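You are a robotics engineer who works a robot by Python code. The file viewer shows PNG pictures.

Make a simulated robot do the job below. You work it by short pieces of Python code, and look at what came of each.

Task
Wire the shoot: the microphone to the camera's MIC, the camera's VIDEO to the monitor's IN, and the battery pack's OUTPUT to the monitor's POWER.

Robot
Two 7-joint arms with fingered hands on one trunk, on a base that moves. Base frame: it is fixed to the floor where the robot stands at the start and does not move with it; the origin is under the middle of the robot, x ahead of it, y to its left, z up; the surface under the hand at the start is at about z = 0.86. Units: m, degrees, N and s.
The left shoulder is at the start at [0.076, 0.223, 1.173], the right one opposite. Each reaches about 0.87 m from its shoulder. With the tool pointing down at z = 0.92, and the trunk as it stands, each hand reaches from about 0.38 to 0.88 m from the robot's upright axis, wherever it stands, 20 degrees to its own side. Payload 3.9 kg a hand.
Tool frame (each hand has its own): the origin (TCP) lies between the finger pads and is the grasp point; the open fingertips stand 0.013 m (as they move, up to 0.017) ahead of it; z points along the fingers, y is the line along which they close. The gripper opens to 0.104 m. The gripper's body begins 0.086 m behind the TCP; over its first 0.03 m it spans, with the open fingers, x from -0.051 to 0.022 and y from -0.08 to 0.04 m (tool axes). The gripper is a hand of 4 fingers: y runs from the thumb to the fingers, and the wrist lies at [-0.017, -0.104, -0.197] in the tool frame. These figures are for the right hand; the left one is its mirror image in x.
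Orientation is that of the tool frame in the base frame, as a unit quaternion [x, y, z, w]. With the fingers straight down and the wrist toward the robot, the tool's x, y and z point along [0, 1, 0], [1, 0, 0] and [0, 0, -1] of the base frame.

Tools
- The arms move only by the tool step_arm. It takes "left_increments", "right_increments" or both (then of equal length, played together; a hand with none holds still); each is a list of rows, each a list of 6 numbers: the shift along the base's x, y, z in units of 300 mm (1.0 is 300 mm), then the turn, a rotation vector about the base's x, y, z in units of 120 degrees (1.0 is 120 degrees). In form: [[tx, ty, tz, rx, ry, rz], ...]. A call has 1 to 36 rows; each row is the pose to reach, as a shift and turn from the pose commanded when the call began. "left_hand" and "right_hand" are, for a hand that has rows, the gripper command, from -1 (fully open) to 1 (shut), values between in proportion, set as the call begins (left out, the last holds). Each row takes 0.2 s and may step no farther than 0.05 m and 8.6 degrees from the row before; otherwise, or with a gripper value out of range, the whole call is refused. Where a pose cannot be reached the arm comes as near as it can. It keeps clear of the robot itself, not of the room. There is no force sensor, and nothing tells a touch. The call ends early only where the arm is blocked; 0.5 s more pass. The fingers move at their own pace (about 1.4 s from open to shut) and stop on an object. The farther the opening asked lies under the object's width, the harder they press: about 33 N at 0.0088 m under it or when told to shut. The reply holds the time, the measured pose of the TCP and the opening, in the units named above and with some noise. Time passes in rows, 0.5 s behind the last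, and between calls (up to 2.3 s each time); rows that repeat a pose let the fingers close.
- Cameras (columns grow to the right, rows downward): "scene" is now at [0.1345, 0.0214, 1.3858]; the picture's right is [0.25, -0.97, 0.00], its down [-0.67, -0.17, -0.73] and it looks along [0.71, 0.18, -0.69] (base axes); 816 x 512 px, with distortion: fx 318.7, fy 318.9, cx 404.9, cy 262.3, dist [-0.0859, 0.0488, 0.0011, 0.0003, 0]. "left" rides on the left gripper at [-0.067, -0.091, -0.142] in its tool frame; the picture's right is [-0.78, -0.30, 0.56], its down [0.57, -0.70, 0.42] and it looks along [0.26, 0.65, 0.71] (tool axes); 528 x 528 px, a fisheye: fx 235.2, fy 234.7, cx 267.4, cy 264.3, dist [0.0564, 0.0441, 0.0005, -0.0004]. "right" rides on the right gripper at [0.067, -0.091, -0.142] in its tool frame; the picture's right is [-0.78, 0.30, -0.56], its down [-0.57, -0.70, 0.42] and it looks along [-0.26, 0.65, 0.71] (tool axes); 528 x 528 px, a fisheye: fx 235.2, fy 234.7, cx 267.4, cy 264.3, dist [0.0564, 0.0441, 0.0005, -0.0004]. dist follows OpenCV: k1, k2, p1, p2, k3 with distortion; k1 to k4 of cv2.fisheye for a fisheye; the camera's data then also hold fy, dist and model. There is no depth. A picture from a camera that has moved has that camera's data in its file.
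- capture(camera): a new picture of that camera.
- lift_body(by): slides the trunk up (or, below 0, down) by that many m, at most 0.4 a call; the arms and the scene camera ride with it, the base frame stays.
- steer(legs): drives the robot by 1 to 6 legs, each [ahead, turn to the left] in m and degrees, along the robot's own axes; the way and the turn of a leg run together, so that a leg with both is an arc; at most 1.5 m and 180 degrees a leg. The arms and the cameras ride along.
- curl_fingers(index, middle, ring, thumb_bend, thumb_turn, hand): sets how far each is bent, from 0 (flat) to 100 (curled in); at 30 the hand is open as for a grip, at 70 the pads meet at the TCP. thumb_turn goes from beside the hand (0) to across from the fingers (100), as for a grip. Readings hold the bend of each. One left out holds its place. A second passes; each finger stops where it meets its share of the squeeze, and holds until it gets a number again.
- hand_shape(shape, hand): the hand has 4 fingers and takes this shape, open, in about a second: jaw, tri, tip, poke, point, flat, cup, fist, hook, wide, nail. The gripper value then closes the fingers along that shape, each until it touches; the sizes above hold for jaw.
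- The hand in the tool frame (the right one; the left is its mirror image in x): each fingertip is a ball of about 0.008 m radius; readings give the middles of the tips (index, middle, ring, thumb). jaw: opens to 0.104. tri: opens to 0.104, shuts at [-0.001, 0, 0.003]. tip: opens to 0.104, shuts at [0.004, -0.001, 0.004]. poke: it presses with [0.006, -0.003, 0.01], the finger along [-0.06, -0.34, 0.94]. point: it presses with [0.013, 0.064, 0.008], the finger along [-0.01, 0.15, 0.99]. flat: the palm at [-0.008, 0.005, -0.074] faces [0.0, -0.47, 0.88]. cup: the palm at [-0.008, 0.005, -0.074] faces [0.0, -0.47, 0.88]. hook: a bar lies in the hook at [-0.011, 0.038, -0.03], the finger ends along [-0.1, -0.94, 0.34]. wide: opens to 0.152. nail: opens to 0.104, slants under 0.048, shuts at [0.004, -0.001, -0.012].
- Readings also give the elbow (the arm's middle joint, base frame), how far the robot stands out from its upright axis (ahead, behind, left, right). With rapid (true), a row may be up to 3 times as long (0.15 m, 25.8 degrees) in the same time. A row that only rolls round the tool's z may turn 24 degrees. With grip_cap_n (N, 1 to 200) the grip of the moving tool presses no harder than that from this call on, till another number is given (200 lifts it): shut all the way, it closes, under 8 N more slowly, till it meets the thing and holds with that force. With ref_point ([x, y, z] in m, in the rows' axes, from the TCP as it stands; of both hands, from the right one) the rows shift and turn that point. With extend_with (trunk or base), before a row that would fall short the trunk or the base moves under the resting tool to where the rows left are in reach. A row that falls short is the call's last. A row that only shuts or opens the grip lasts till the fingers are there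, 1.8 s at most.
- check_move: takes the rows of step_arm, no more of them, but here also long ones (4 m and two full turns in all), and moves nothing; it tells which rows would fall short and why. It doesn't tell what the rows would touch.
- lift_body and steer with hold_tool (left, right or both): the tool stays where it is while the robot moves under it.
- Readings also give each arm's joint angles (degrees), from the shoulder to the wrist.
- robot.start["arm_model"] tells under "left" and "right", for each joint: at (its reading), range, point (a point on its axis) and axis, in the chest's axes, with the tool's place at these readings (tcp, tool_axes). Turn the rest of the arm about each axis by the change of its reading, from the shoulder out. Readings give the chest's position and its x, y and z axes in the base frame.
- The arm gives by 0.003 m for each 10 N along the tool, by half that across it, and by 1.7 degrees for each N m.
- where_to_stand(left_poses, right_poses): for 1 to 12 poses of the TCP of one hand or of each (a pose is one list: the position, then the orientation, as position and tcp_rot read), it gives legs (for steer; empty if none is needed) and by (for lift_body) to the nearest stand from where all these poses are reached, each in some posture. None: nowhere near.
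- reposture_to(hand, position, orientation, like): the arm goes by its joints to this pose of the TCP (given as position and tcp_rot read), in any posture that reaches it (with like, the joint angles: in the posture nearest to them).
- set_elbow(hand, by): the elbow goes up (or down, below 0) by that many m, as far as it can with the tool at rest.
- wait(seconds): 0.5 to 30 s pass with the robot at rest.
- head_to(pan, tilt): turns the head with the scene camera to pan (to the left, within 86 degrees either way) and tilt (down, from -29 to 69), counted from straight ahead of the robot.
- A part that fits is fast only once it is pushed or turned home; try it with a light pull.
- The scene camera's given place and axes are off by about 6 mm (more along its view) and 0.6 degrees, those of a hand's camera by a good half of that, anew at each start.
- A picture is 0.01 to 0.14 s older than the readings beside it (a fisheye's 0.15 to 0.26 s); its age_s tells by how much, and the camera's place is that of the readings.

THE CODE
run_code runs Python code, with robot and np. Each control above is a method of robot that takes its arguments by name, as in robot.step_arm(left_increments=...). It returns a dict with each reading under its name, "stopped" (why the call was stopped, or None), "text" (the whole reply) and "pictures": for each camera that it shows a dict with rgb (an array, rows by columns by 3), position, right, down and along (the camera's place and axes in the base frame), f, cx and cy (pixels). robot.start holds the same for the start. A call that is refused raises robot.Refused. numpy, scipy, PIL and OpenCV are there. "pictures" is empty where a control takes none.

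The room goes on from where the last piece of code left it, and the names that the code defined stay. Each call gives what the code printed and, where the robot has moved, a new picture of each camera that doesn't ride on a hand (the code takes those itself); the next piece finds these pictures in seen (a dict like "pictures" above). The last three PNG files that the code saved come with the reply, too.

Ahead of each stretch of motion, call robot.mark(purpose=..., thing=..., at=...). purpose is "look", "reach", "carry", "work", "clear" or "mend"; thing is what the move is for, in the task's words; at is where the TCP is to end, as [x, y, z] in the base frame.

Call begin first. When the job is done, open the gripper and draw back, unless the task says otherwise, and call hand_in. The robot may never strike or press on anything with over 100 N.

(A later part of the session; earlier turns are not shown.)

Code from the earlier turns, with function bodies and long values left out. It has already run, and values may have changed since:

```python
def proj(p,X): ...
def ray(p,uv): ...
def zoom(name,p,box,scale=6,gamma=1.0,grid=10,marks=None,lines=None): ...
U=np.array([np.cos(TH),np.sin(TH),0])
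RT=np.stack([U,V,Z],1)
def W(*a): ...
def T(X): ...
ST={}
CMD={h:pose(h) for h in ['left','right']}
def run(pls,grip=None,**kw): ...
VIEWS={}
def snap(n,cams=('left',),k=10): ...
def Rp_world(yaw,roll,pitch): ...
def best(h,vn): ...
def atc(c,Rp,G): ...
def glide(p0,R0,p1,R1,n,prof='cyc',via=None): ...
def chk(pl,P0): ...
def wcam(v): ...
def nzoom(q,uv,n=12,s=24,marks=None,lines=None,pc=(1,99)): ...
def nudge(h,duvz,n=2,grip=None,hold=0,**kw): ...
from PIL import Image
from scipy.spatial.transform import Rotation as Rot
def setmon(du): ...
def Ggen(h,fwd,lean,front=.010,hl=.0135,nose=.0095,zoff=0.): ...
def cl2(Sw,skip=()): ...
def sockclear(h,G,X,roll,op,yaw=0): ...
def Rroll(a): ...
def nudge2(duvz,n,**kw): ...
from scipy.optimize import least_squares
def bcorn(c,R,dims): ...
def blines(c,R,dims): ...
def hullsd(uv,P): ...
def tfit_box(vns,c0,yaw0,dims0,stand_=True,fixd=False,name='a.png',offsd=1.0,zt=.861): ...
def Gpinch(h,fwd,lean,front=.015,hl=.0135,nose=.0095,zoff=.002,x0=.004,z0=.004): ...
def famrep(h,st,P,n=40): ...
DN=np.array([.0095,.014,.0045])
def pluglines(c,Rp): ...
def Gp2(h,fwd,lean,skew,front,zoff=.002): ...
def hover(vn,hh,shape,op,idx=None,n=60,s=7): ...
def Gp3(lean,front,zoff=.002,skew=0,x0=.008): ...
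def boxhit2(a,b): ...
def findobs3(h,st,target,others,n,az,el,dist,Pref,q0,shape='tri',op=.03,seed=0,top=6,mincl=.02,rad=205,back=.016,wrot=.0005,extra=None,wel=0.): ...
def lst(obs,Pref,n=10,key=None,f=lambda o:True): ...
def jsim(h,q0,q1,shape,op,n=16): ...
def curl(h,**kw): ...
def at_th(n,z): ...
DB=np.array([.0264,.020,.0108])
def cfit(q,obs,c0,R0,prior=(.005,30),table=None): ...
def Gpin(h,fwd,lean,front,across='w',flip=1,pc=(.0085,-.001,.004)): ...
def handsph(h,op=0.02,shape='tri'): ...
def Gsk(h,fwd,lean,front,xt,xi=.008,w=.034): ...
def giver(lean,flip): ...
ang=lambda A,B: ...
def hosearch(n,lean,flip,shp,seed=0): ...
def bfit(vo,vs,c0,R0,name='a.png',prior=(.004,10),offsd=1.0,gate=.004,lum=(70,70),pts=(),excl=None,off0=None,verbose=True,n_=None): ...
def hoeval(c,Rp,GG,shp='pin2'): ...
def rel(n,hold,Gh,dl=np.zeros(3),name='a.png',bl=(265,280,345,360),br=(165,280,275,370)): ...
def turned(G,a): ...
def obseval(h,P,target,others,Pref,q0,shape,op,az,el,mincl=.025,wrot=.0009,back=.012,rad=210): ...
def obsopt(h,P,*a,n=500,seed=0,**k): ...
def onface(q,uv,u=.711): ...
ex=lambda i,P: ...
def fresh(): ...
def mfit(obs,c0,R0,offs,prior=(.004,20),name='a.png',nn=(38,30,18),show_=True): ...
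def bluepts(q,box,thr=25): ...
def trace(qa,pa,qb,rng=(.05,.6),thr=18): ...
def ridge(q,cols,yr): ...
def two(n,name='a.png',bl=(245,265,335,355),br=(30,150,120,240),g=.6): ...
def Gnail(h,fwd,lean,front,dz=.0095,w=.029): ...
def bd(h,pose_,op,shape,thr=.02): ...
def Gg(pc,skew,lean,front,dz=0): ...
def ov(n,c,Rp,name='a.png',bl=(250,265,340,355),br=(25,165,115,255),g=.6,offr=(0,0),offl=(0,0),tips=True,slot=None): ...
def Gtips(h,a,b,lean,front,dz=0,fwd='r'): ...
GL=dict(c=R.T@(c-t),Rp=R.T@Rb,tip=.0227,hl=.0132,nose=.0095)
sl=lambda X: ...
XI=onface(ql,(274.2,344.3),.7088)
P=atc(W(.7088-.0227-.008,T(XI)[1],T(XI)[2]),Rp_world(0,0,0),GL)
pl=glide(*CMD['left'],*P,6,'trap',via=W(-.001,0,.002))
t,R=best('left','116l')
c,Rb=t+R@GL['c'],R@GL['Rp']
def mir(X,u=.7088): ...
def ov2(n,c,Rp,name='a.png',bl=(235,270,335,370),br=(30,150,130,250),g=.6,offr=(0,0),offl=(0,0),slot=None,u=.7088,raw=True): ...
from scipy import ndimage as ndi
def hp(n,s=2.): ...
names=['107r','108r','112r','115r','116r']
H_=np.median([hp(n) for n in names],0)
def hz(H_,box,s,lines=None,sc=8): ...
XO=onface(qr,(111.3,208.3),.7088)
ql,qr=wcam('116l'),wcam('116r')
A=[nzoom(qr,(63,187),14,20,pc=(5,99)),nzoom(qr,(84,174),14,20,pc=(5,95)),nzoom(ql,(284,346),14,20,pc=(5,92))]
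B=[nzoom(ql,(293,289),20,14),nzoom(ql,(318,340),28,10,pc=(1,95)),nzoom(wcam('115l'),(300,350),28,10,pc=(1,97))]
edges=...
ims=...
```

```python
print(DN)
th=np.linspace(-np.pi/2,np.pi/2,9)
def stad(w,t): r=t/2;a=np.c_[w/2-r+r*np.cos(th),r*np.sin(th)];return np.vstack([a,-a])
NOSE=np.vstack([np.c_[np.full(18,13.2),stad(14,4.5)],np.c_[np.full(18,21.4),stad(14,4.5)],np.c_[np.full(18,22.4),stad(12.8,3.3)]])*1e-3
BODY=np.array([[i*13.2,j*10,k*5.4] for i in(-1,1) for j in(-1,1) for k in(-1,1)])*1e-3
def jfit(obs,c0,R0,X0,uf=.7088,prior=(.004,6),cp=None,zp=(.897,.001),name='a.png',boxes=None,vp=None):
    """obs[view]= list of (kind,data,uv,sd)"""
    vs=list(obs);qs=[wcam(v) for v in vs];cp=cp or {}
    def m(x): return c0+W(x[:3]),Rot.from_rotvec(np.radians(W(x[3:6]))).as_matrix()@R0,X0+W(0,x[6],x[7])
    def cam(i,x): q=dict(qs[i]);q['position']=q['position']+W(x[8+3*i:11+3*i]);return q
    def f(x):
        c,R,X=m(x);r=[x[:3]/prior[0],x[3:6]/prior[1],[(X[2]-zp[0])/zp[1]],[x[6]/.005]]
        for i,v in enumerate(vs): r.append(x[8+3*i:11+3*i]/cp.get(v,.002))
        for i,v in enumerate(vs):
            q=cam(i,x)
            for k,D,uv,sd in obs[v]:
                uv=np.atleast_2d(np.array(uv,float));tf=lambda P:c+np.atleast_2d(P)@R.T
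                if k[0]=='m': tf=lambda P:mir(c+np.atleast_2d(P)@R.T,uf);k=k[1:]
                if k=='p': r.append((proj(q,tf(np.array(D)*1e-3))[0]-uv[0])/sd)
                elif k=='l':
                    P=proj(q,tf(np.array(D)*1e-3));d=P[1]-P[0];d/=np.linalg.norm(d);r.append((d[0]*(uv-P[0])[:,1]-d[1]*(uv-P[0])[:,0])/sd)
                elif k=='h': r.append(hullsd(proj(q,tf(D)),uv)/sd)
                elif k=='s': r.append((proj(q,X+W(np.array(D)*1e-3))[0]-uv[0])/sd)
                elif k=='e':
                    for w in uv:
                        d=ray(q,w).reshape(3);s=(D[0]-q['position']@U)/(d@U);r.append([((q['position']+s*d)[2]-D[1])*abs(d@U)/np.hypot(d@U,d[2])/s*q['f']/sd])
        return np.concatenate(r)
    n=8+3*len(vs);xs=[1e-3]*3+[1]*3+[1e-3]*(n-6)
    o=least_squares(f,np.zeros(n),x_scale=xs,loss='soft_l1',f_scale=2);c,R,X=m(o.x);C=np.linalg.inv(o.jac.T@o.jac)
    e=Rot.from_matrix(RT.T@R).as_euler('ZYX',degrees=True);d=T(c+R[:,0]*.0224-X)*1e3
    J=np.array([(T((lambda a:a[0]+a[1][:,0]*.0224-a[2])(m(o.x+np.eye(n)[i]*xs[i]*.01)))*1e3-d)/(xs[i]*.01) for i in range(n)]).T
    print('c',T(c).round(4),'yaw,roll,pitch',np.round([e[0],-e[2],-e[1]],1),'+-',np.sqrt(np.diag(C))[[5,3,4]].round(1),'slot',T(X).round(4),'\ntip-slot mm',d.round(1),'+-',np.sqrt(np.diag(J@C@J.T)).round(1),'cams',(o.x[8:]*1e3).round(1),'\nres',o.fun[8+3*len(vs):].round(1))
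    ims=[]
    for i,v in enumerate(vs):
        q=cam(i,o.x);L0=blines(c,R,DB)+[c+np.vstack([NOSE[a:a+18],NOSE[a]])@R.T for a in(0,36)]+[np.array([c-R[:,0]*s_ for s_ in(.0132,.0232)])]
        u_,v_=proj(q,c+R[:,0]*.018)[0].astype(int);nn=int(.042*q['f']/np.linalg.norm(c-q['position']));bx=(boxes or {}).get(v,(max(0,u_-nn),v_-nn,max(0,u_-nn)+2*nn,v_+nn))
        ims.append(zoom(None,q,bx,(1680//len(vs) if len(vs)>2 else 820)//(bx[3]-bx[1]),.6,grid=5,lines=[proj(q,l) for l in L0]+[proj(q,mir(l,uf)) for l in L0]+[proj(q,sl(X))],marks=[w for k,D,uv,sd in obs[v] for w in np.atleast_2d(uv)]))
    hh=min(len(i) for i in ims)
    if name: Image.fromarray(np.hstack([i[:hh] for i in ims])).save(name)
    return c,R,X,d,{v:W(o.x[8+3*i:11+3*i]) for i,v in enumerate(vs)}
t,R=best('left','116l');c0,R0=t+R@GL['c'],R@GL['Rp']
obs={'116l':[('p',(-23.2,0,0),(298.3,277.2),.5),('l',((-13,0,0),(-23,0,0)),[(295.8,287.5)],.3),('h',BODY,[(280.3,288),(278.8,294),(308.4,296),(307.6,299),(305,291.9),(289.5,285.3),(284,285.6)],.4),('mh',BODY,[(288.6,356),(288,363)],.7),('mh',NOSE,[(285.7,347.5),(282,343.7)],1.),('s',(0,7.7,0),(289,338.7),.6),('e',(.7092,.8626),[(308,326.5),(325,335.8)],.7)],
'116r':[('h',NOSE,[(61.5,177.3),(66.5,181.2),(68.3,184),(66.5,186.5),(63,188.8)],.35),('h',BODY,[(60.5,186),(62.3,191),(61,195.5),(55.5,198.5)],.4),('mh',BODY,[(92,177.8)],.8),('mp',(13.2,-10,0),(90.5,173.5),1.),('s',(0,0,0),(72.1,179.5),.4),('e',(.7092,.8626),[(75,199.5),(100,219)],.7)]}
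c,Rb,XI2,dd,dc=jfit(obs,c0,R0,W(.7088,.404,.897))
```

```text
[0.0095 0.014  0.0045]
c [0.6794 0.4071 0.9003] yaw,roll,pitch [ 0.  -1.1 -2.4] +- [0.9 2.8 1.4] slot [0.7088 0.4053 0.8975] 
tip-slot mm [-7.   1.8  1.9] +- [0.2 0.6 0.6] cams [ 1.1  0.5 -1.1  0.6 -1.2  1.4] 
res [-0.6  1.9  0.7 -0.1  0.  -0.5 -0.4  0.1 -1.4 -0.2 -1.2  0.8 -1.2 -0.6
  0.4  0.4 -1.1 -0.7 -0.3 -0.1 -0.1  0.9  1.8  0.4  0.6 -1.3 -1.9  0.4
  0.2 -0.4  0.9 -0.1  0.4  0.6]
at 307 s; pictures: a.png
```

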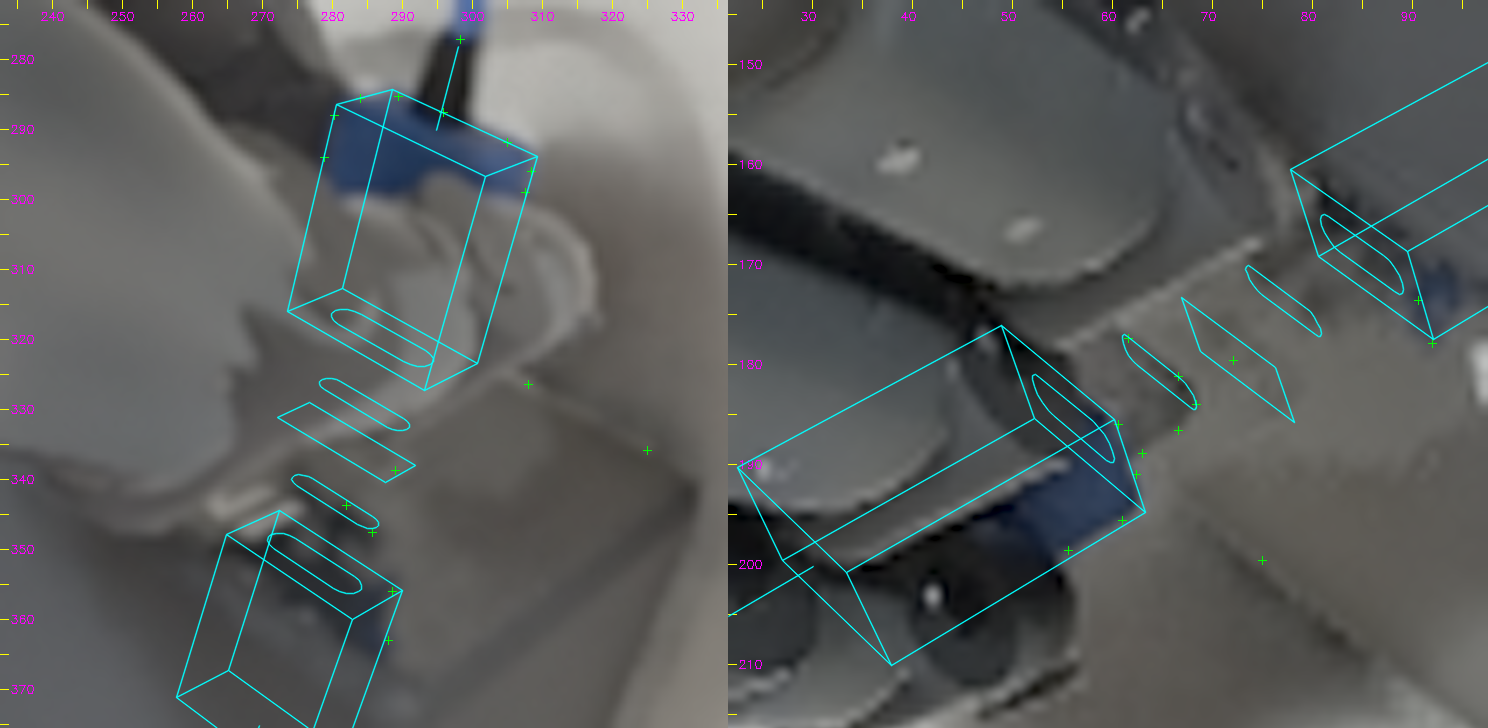

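```python
def servo(h,d_mm,tip,ypr=(0,0,0),n=3,hold=0,**kw):
    p,R=CMD[h];dR=Rp_world(*ypr)@RT.T;p1=tip+dR@(p-tip)+W(np.array(d_mm)*1e-3);pl=glide(p,R,p1,dR@R,n,'trap');return run({h:pl+[pl[-1]]*hold},**kw)
robot.mark(purpose='work',thing="video plug into the monitor's IN",at=list(CMD['left'][0]+W(.016,-.002,-.002)))
tipw=c+Rb[:,0]*.0224
servo('left',(5.5,-1.8,-1.9),tipw,(0,0,2))
print(ST['left_bend'],ST['left_fingertips'])
snap('117',('left','right'),8)
def four(n,name='a.png',pr=(70,182),pl_=(284,338)):
    ql,qr=VIEWS[n+'l'],VIEWS[n+'r']
    Image.fromarray(np.hstack([nzoom(qr,pr,20,20,pc=(5,97)),nzoom(ql,pl_,20,20,pc=(5,92))])).save(name)
    Image.fromarray(np.hstack([nzoom(qr,(111,208),20,20,pc=(5,90)),nzoom(ql,(293,289),20,20)])).save('b.png')
four('117')
```

```text
left t 307.6 uvz [0.6879 0.3976 0.9119] err mm [ 0.9  1.5 -0.8] rot err [-0.04  0.18  0.15] open 0.019 q [67.1, 45.1, -82.9, 88.8, 85.6, -48.4, -72.0] elbow [0.41 0.67 1.25] chest z 1.3044
["left joints allow a turn about the tool's z of: [170.0, -160.0]"]
[60.0, 100.0, 100.0, 70.0, 85.0] [[-0.0078, 0.0169, 0.0063], [0.0123, -0.0068, -0.0566], [0.0303, -0.0094, -0.0606], [-0.0219, -0.0144, 0.003]]
at 308 s; pictures: scene, a.png, b.png
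```

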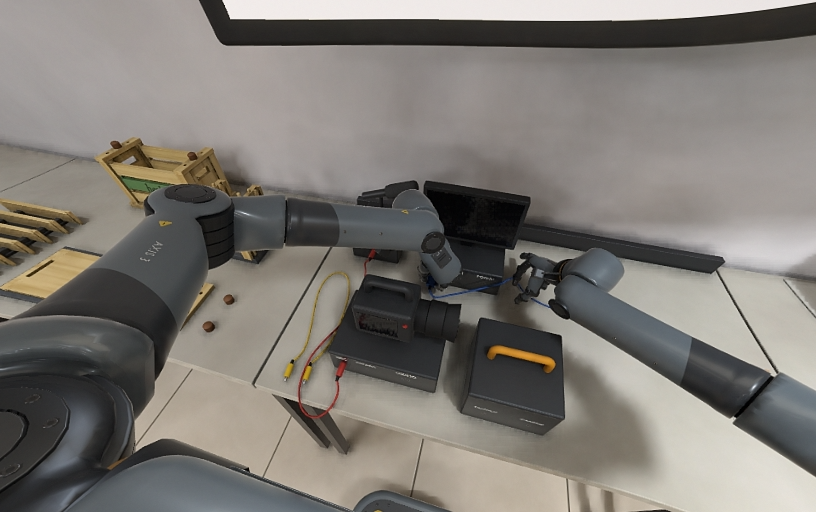

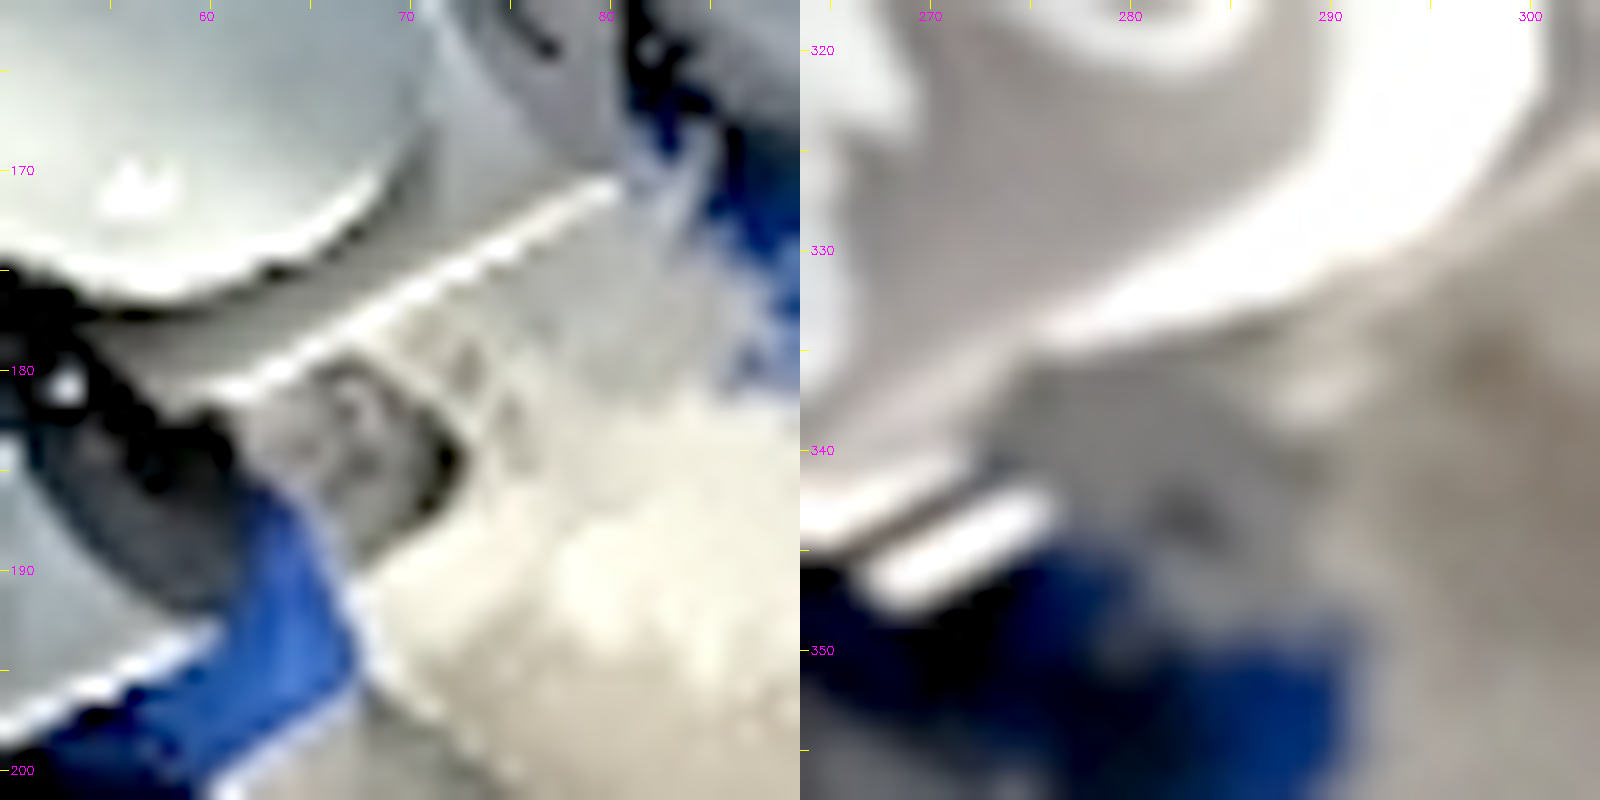

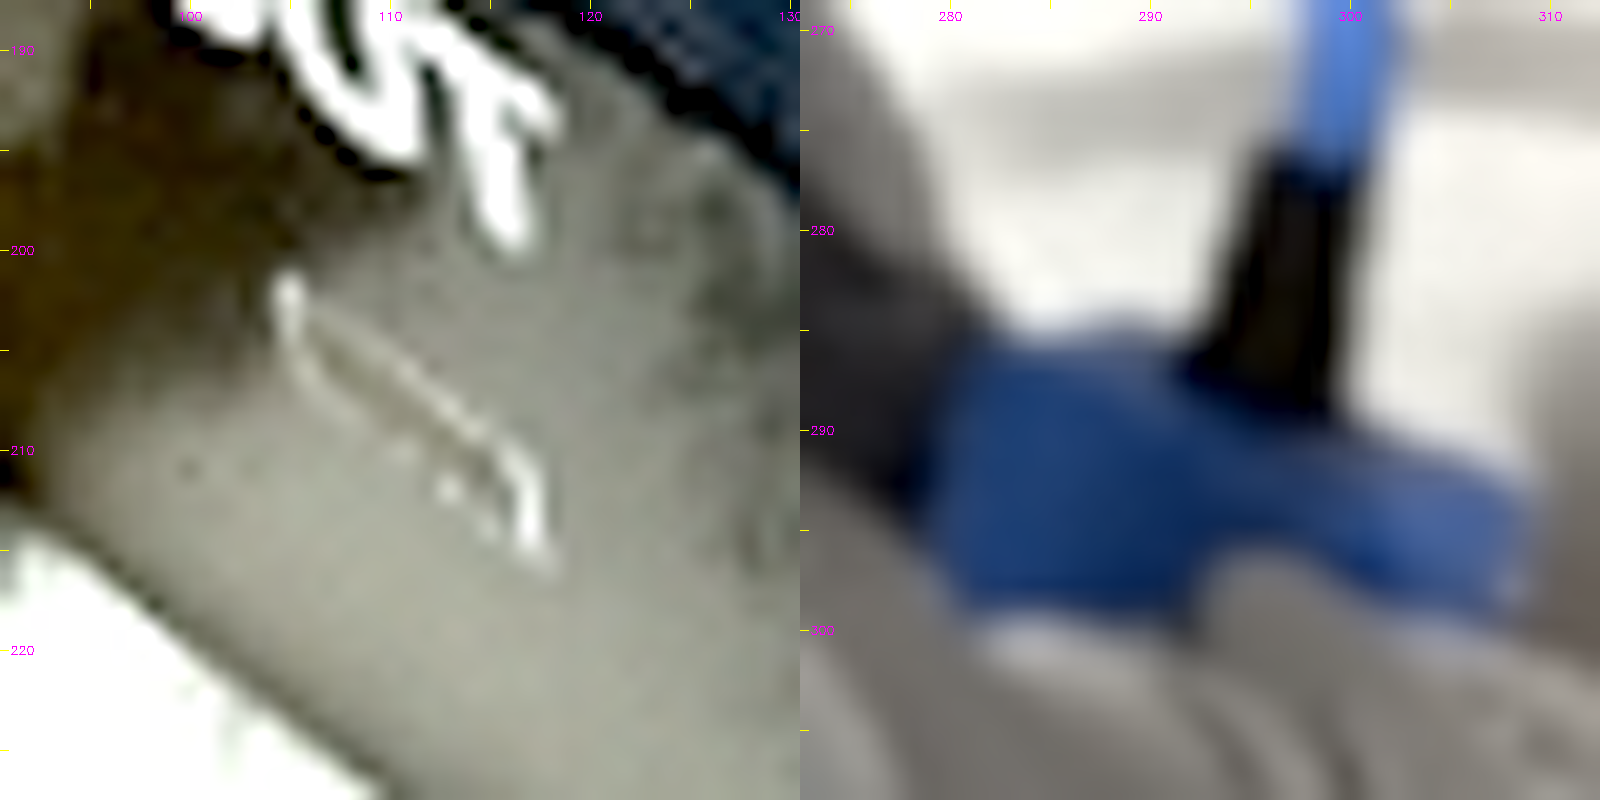

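```python
t0,R0_=best('left','116l');t,R=best('left','117l');Gc=R0_.T@(c-dc['116l']-t0);GR=R0_.T@Rb
c0,R0=t+R@Gc,R@GR
obs={'117l':[('p',(-23.2,0,0),(298.3,277.2),.7),('l',((-13,0,0),(-23,0,0)),[(295.8,287.5)],.3),('h',BODY,[(280.3,288),(278.8,294),(308.6,296),(307.8,299),(305,291.5),(289.5,285.0),(284,285.6)],.4),('mh',BODY,[(291.6,350),(290.8,356)],.6),('mh',NOSE,[(289.7,341.5),(289,346)],.8),('s',(0,7.7,0),(289.7,336.9),.5)],
'117r':[('h',NOSE,[(67.7,179.2),(71,181.6),(73,184.3),(71.5,187.3),(68,189.5)],.35),('h',BODY,[(64.8,186.6),(67,192),(66,196.6),(60.5,200.2)],.4),('s',(0,-7.7,0),(76.7,183.1),.4),('s',(0,0,0),(72.1,179.5),.4),('e',(.7092,.8626),[(75,199.5),(100,219)],.7)]}
c,Rb,XI2,dd,dc=jfit(obs,c0,R0,XI2,prior=(.002,2))
```

```text
c [0.6832 0.4053 0.8968] yaw,roll,pitch [-0.2 -0.  -1. ] +- [0.8 1.8 1.1] slot [0.7088 0.4046 0.8974] 
tip-slot mm [-3.2  0.6 -1. ] +- [0.3 0.5 0.5] cams [ 0.   0.5 -2.2  1.1 -0.8  0.3] 
res [-0.4  1.4  0.4  0.1  0.3 -0.2 -0.1  0.6 -0.8 -0.2 -1.5  0.3  0.5  1.3
  0.6 -0.5  0.4  0.7  0.1  0.7  1.1 -0.6 -0.1 -1.1 -0.8  0.3 -0.7  0.6
 -0.1  0.5  0.7]
at 308 s; pictures: a.png
```

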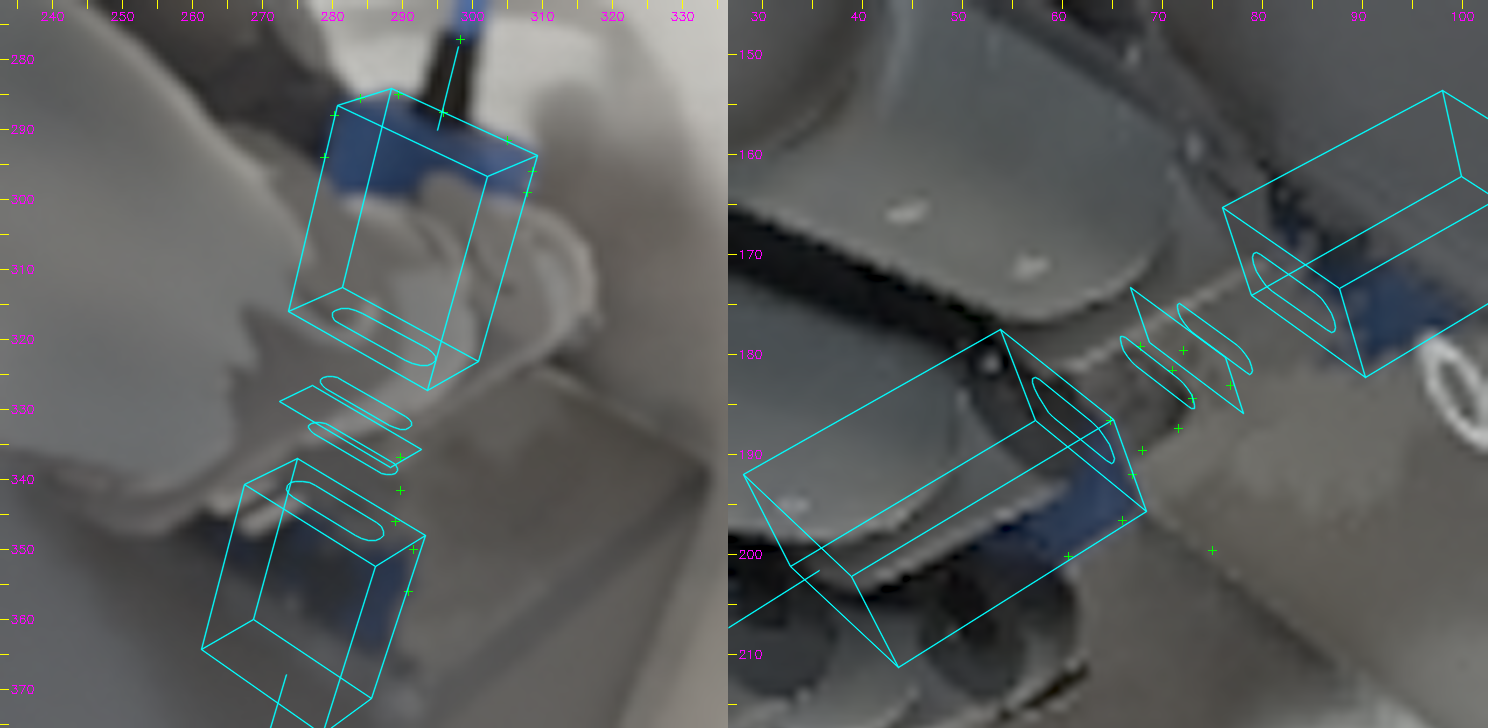

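```python
nudge('left',(5.0,-.4,.6),3)
print(ST['left_bend'],ST['left_fingertips'])
snap('118',('left','right'),8);four('118')
```

```text
left t 308.4 uvz [0.6927 0.3957 0.9124] err mm [ 0.7 -0.1 -0.9] rot err [-0.04  0.18  0.15] open 0.019 q [67.3, 44.4, -82.6, 87.7, 86.1, -48.9, -72.6] elbow [0.41 0.67 1.25] chest z 1.3044
["left joints allow a turn about the tool's z of: [170.0, -160.0]"]
[60.0, 100.0, 100.0, 70.0, 85.0] [[-0.0078, 0.0169, 0.0063], [0.0123, -0.0068, -0.0566], [0.0303, -0.0094, -0.0606], [-0.0219, -0.0144, 0.003]]
at 308 s; pictures: scene, a.png, b.png
```

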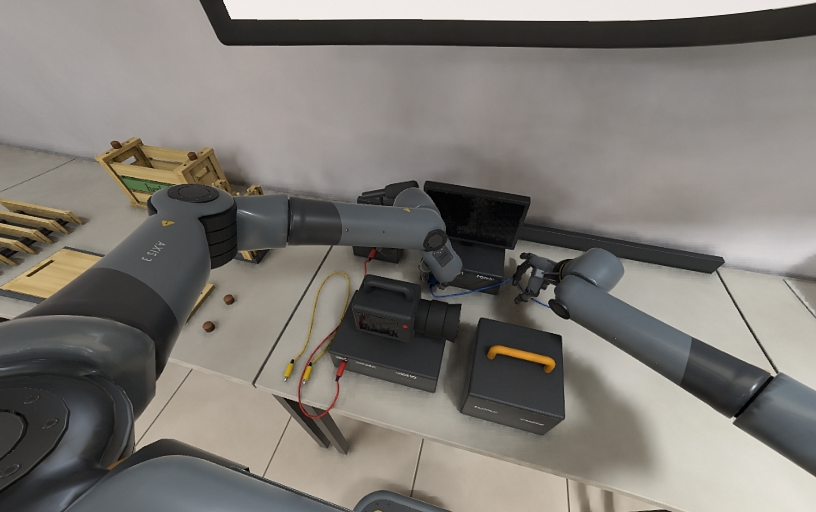

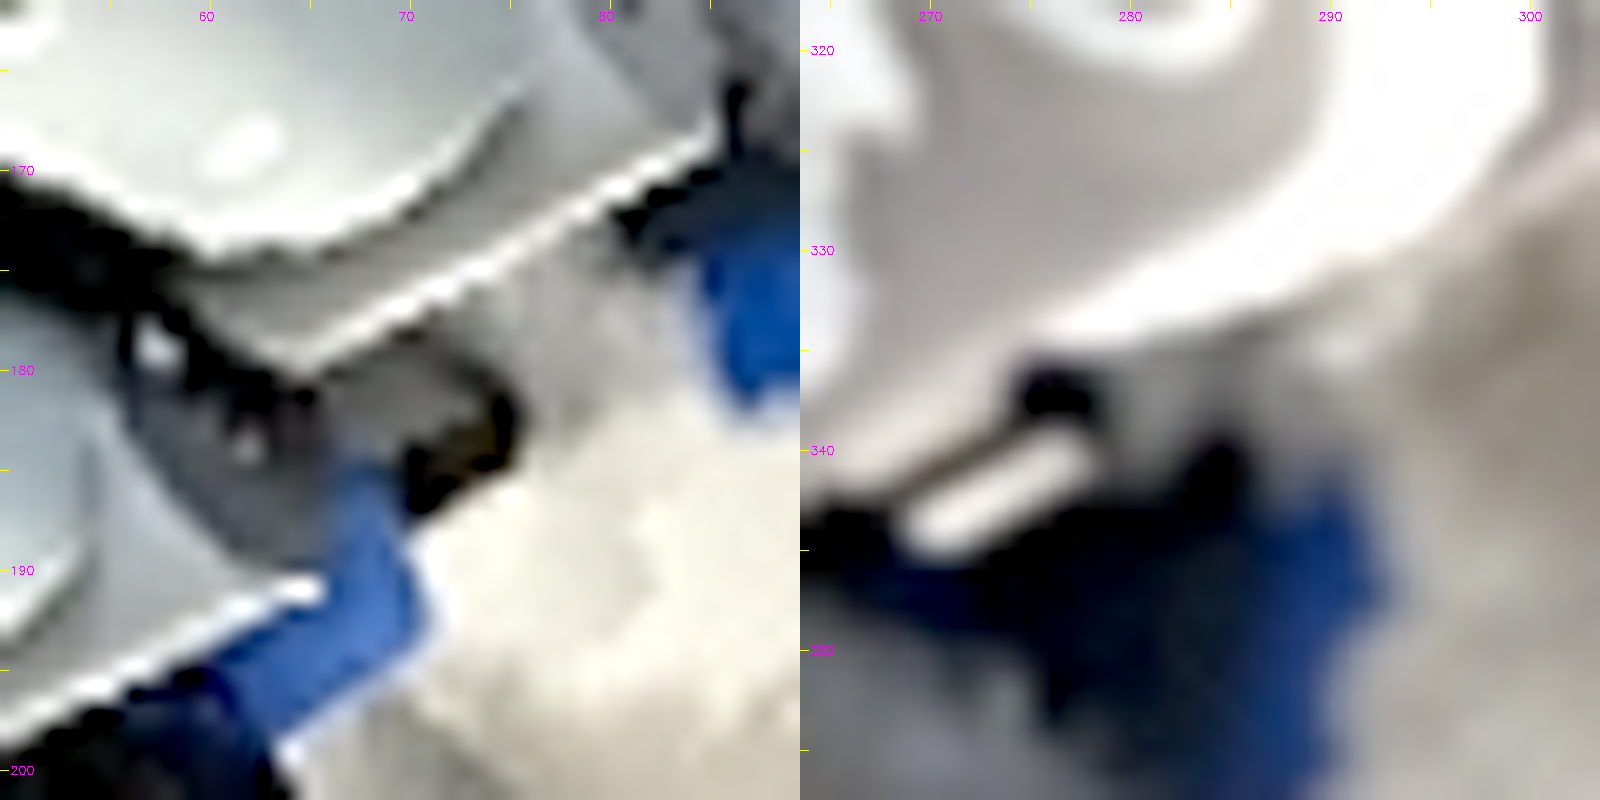

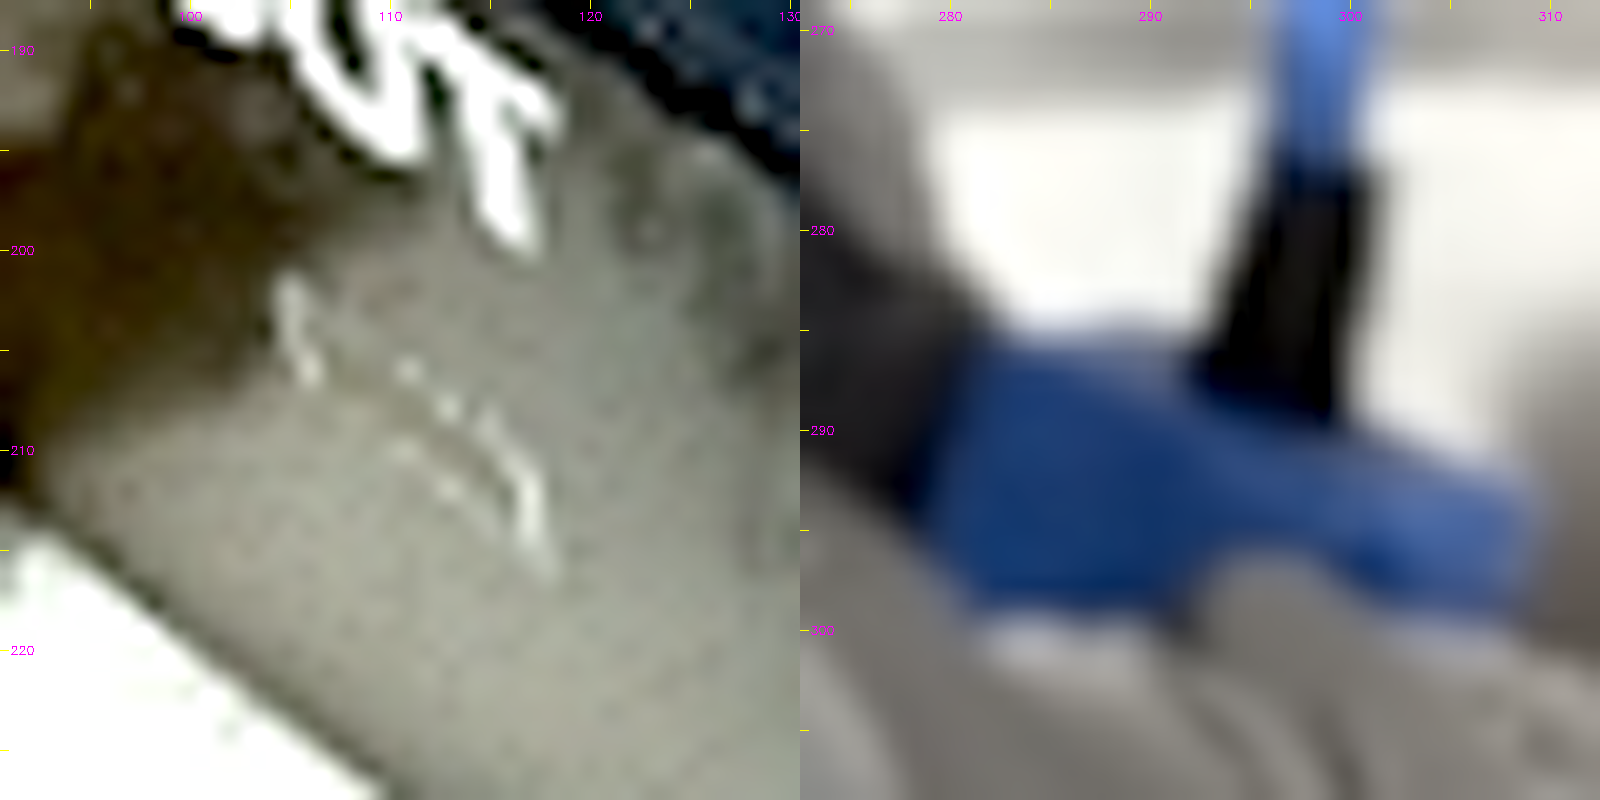

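```python
nudge('left',(3.2,0,0),2)
print(ST['left_bend'],ST['left_fingertips'])
snap('119',('left','right'),8);four('119')
```

```text
left t 309.1 uvz [0.694  0.3973 0.9127] err mm [-1.2  1.6 -0.6] rot err [-0.02  0.29  0.16] open 0.0189 q [67.3, 44.0, -82.4, 86.8, 86.6, -49.1, -73.3] elbow [0.41 0.67 1.25] chest z 1.3038
["left joints allow a turn about the tool's z of: [170.0, -160.0]"]
[60.0, 100.0, 100.0, 71.0, 85.0] [[-0.0075, 0.0174, 0.0056], [0.0123, -0.0068, -0.0566], [0.0303, -0.0094, -0.0606], [-0.0232, -0.0135, 0.0033]]
at 309 s; pictures: scene, a.png, b.png
```

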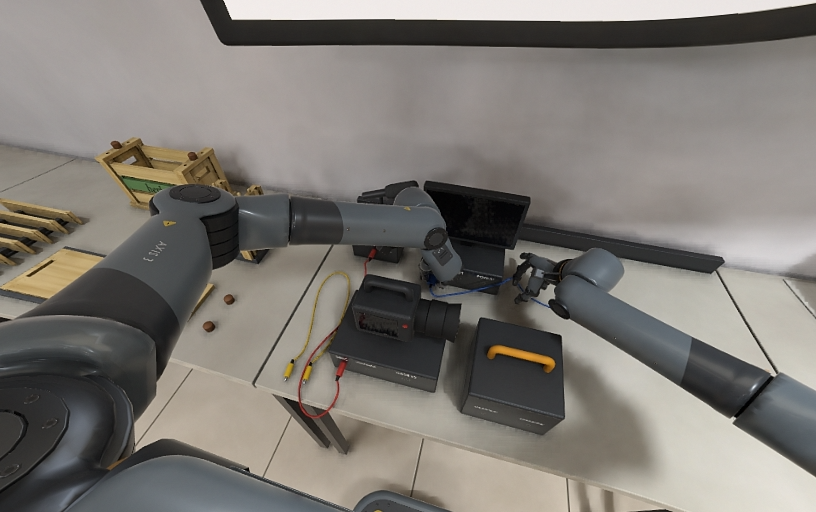

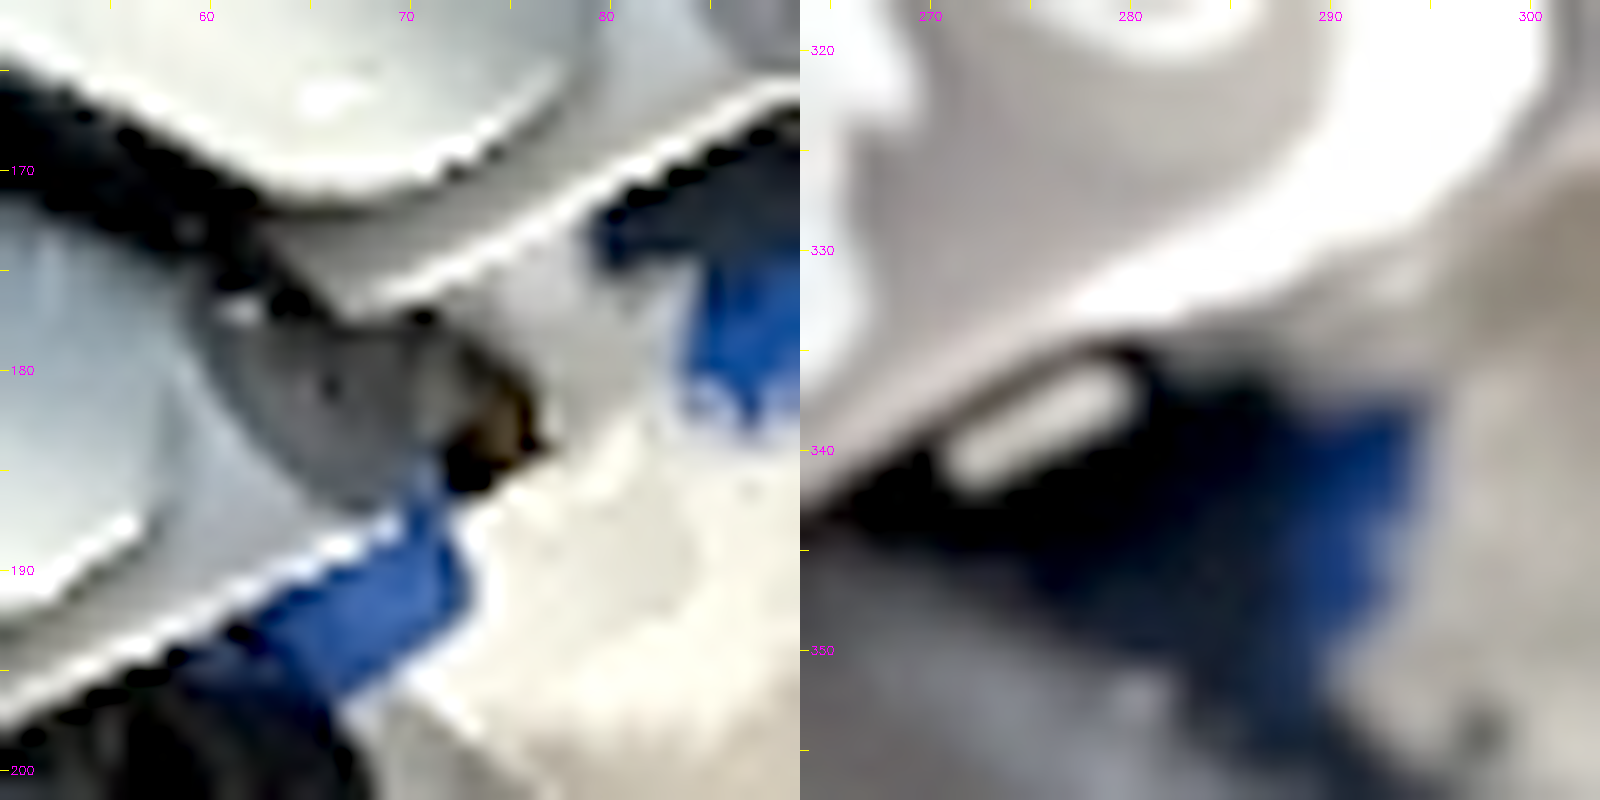

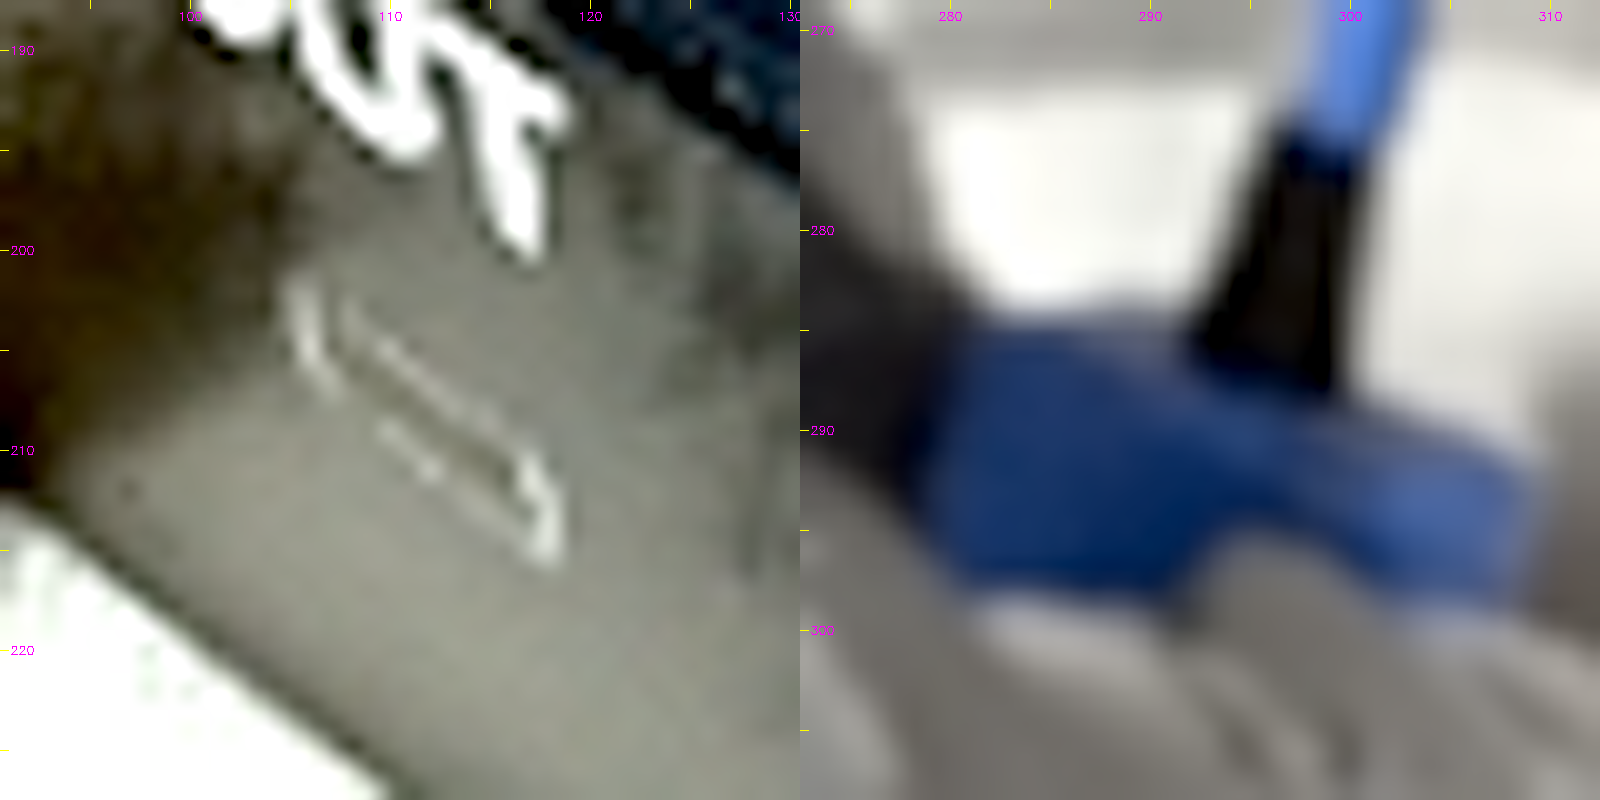

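```python
nudge('left',(3.0,0,0),2)
print(ST['left_bend'],ST['left_fingertips'])
snap('120',('left','right'),8);four('120')
```

```text
left t 309.8 uvz [0.6957 0.397  0.9145] err mm [-2.5  1.3  1.2] rot err [-0.01  0.4   0.17] open 0.0188 q [67.4, 43.6, -82.2, 86.0, 87.1, -49.3, -74.0] elbow [0.41 0.67 1.25] chest z 1.3038
["left joints allow a turn about the tool's z of: [160.0, -160.0]"]
[60.0, 100.0, 100.0, 71.0, 84.0] [[-0.0075, 0.0174, 0.0056], [0.0123, -0.0068, -0.0566], [0.0303, -0.0094, -0.0606], [-0.0232, -0.0121, 0.0029]]
at 310 s; pictures: scene, a.png, b.png
```

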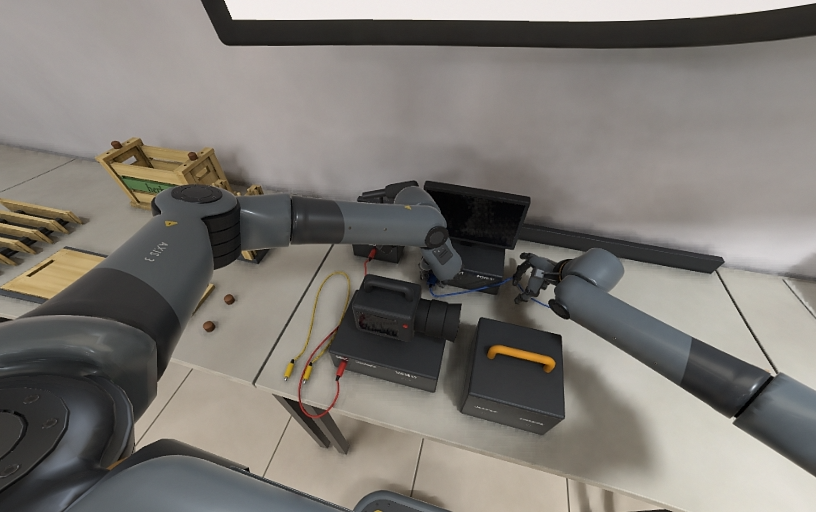

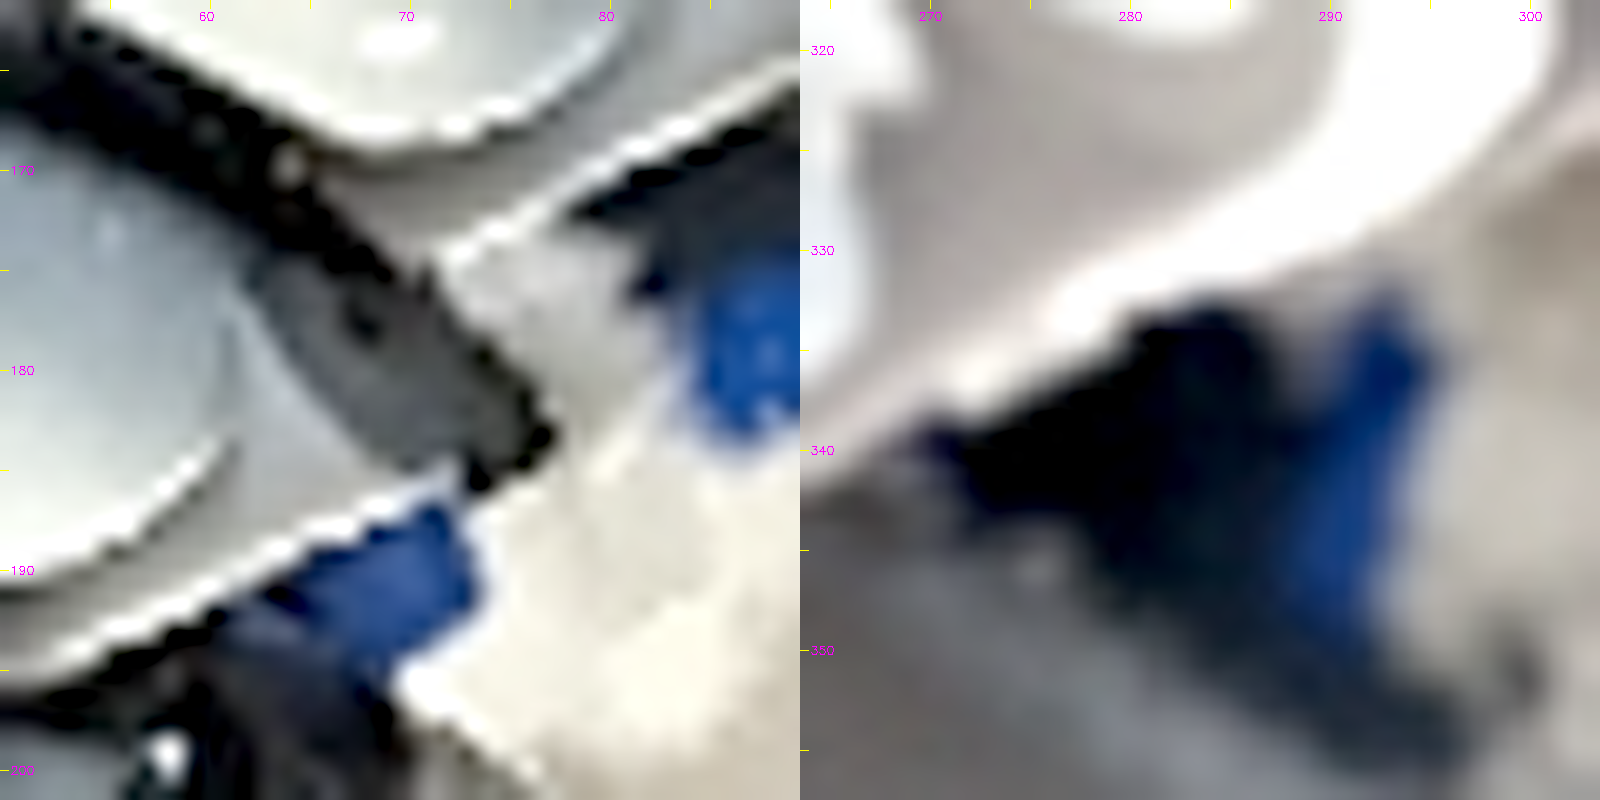

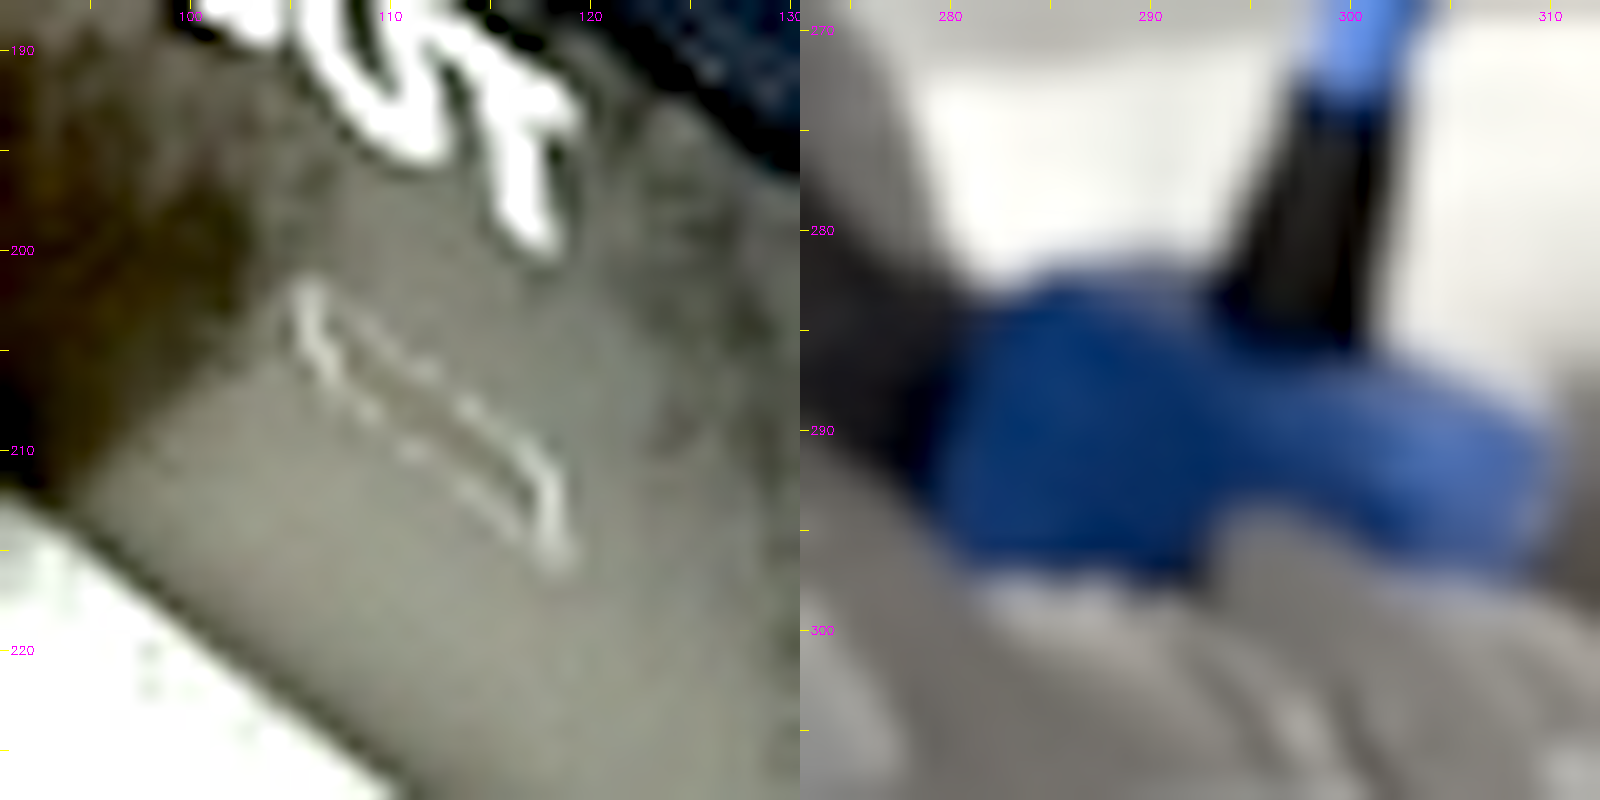

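```python
two('120','b.png',bl=(245,260,345,360),br=(30,150,130,250))
t0,R0_=best('left','117l');t,R=best('left','120l');Gc=R0_.T@(c-dc['117l']-t0);GR=R0_.T@Rb
c0,R0=t+R@Gc-W(.003,0,0),R@GR
obs={'120l':[('p',(-23.2,0,0),(299.6,273.3),.7),('l',((-13,0,0),(-23,0,0)),[(296.9,283.5)],.3),('h',BODY,[(280.7,286),(279.2,292),(309.8,293),(308.8,296),(305.5,287.6),(291,281.7),(285,282.2)],.4),('mh',BODY,[(295,336),(292.7,346)],.7)],
'120r':[('h',BODY,[(72.8,187.5),(73.6,190.5),(72.3,193),(69.7,194.6)],.4),('mh',BODY,[(86.8,183.9),(89.5,182.3)],.6),('h',NOSE,[(74,185.9),(76.3,184.6)],.4),('s',(0,0,0),(73.2,179.6),.4)]}
c2,Rb2,XI3,dd,dc2=jfit(obs,c0,R0,XI2,prior=(.003,4))
print('tips in plug axes',((np.array(VIEWS['120l']['ST']['left_fingertips'])[[0,3]]@R.T+t+dc2['120l']-c2)@Rb2*1e3).round(1))
t,R=best('left','117l');print('117',((np.array(VIEWS['117l']['ST']['left_fingertips'])[[0,3]]@R.T+t+dc['117l']-c)@Rb*1e3).round(1))
```

```text
c [0.6886 0.4043 0.8987] yaw,roll,pitch [-1.8  3.  -1.4] +- [1.2 3.3 1.8] slot [0.7088 0.4051 0.8974] 
tip-slot mm [ 2.2 -1.5  0.8] +- [0.4 1.2 1.1] cams [-0.5  0.3 -1.4  1.2 -0.4  0.4] 
res [-0.3  1.9 -0.1  0.4  0.2  0.7  0.6  0.9 -0.9 -1.1 -1.6 -0.8  0.2 -0.4
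 -0.4 -0.3  0.3 -0.6  0.6  0.5 -0.2  0.3]
tips in plug axes [[ -2.6 -17.2  -1.6]
 [ -4.7  14.8   8.4]]
117 [[ -5.8 -16.8  -1.4]
 [ -5.2  16.1   8.6]]
at 310 s; pictures: b.png, a.png
```

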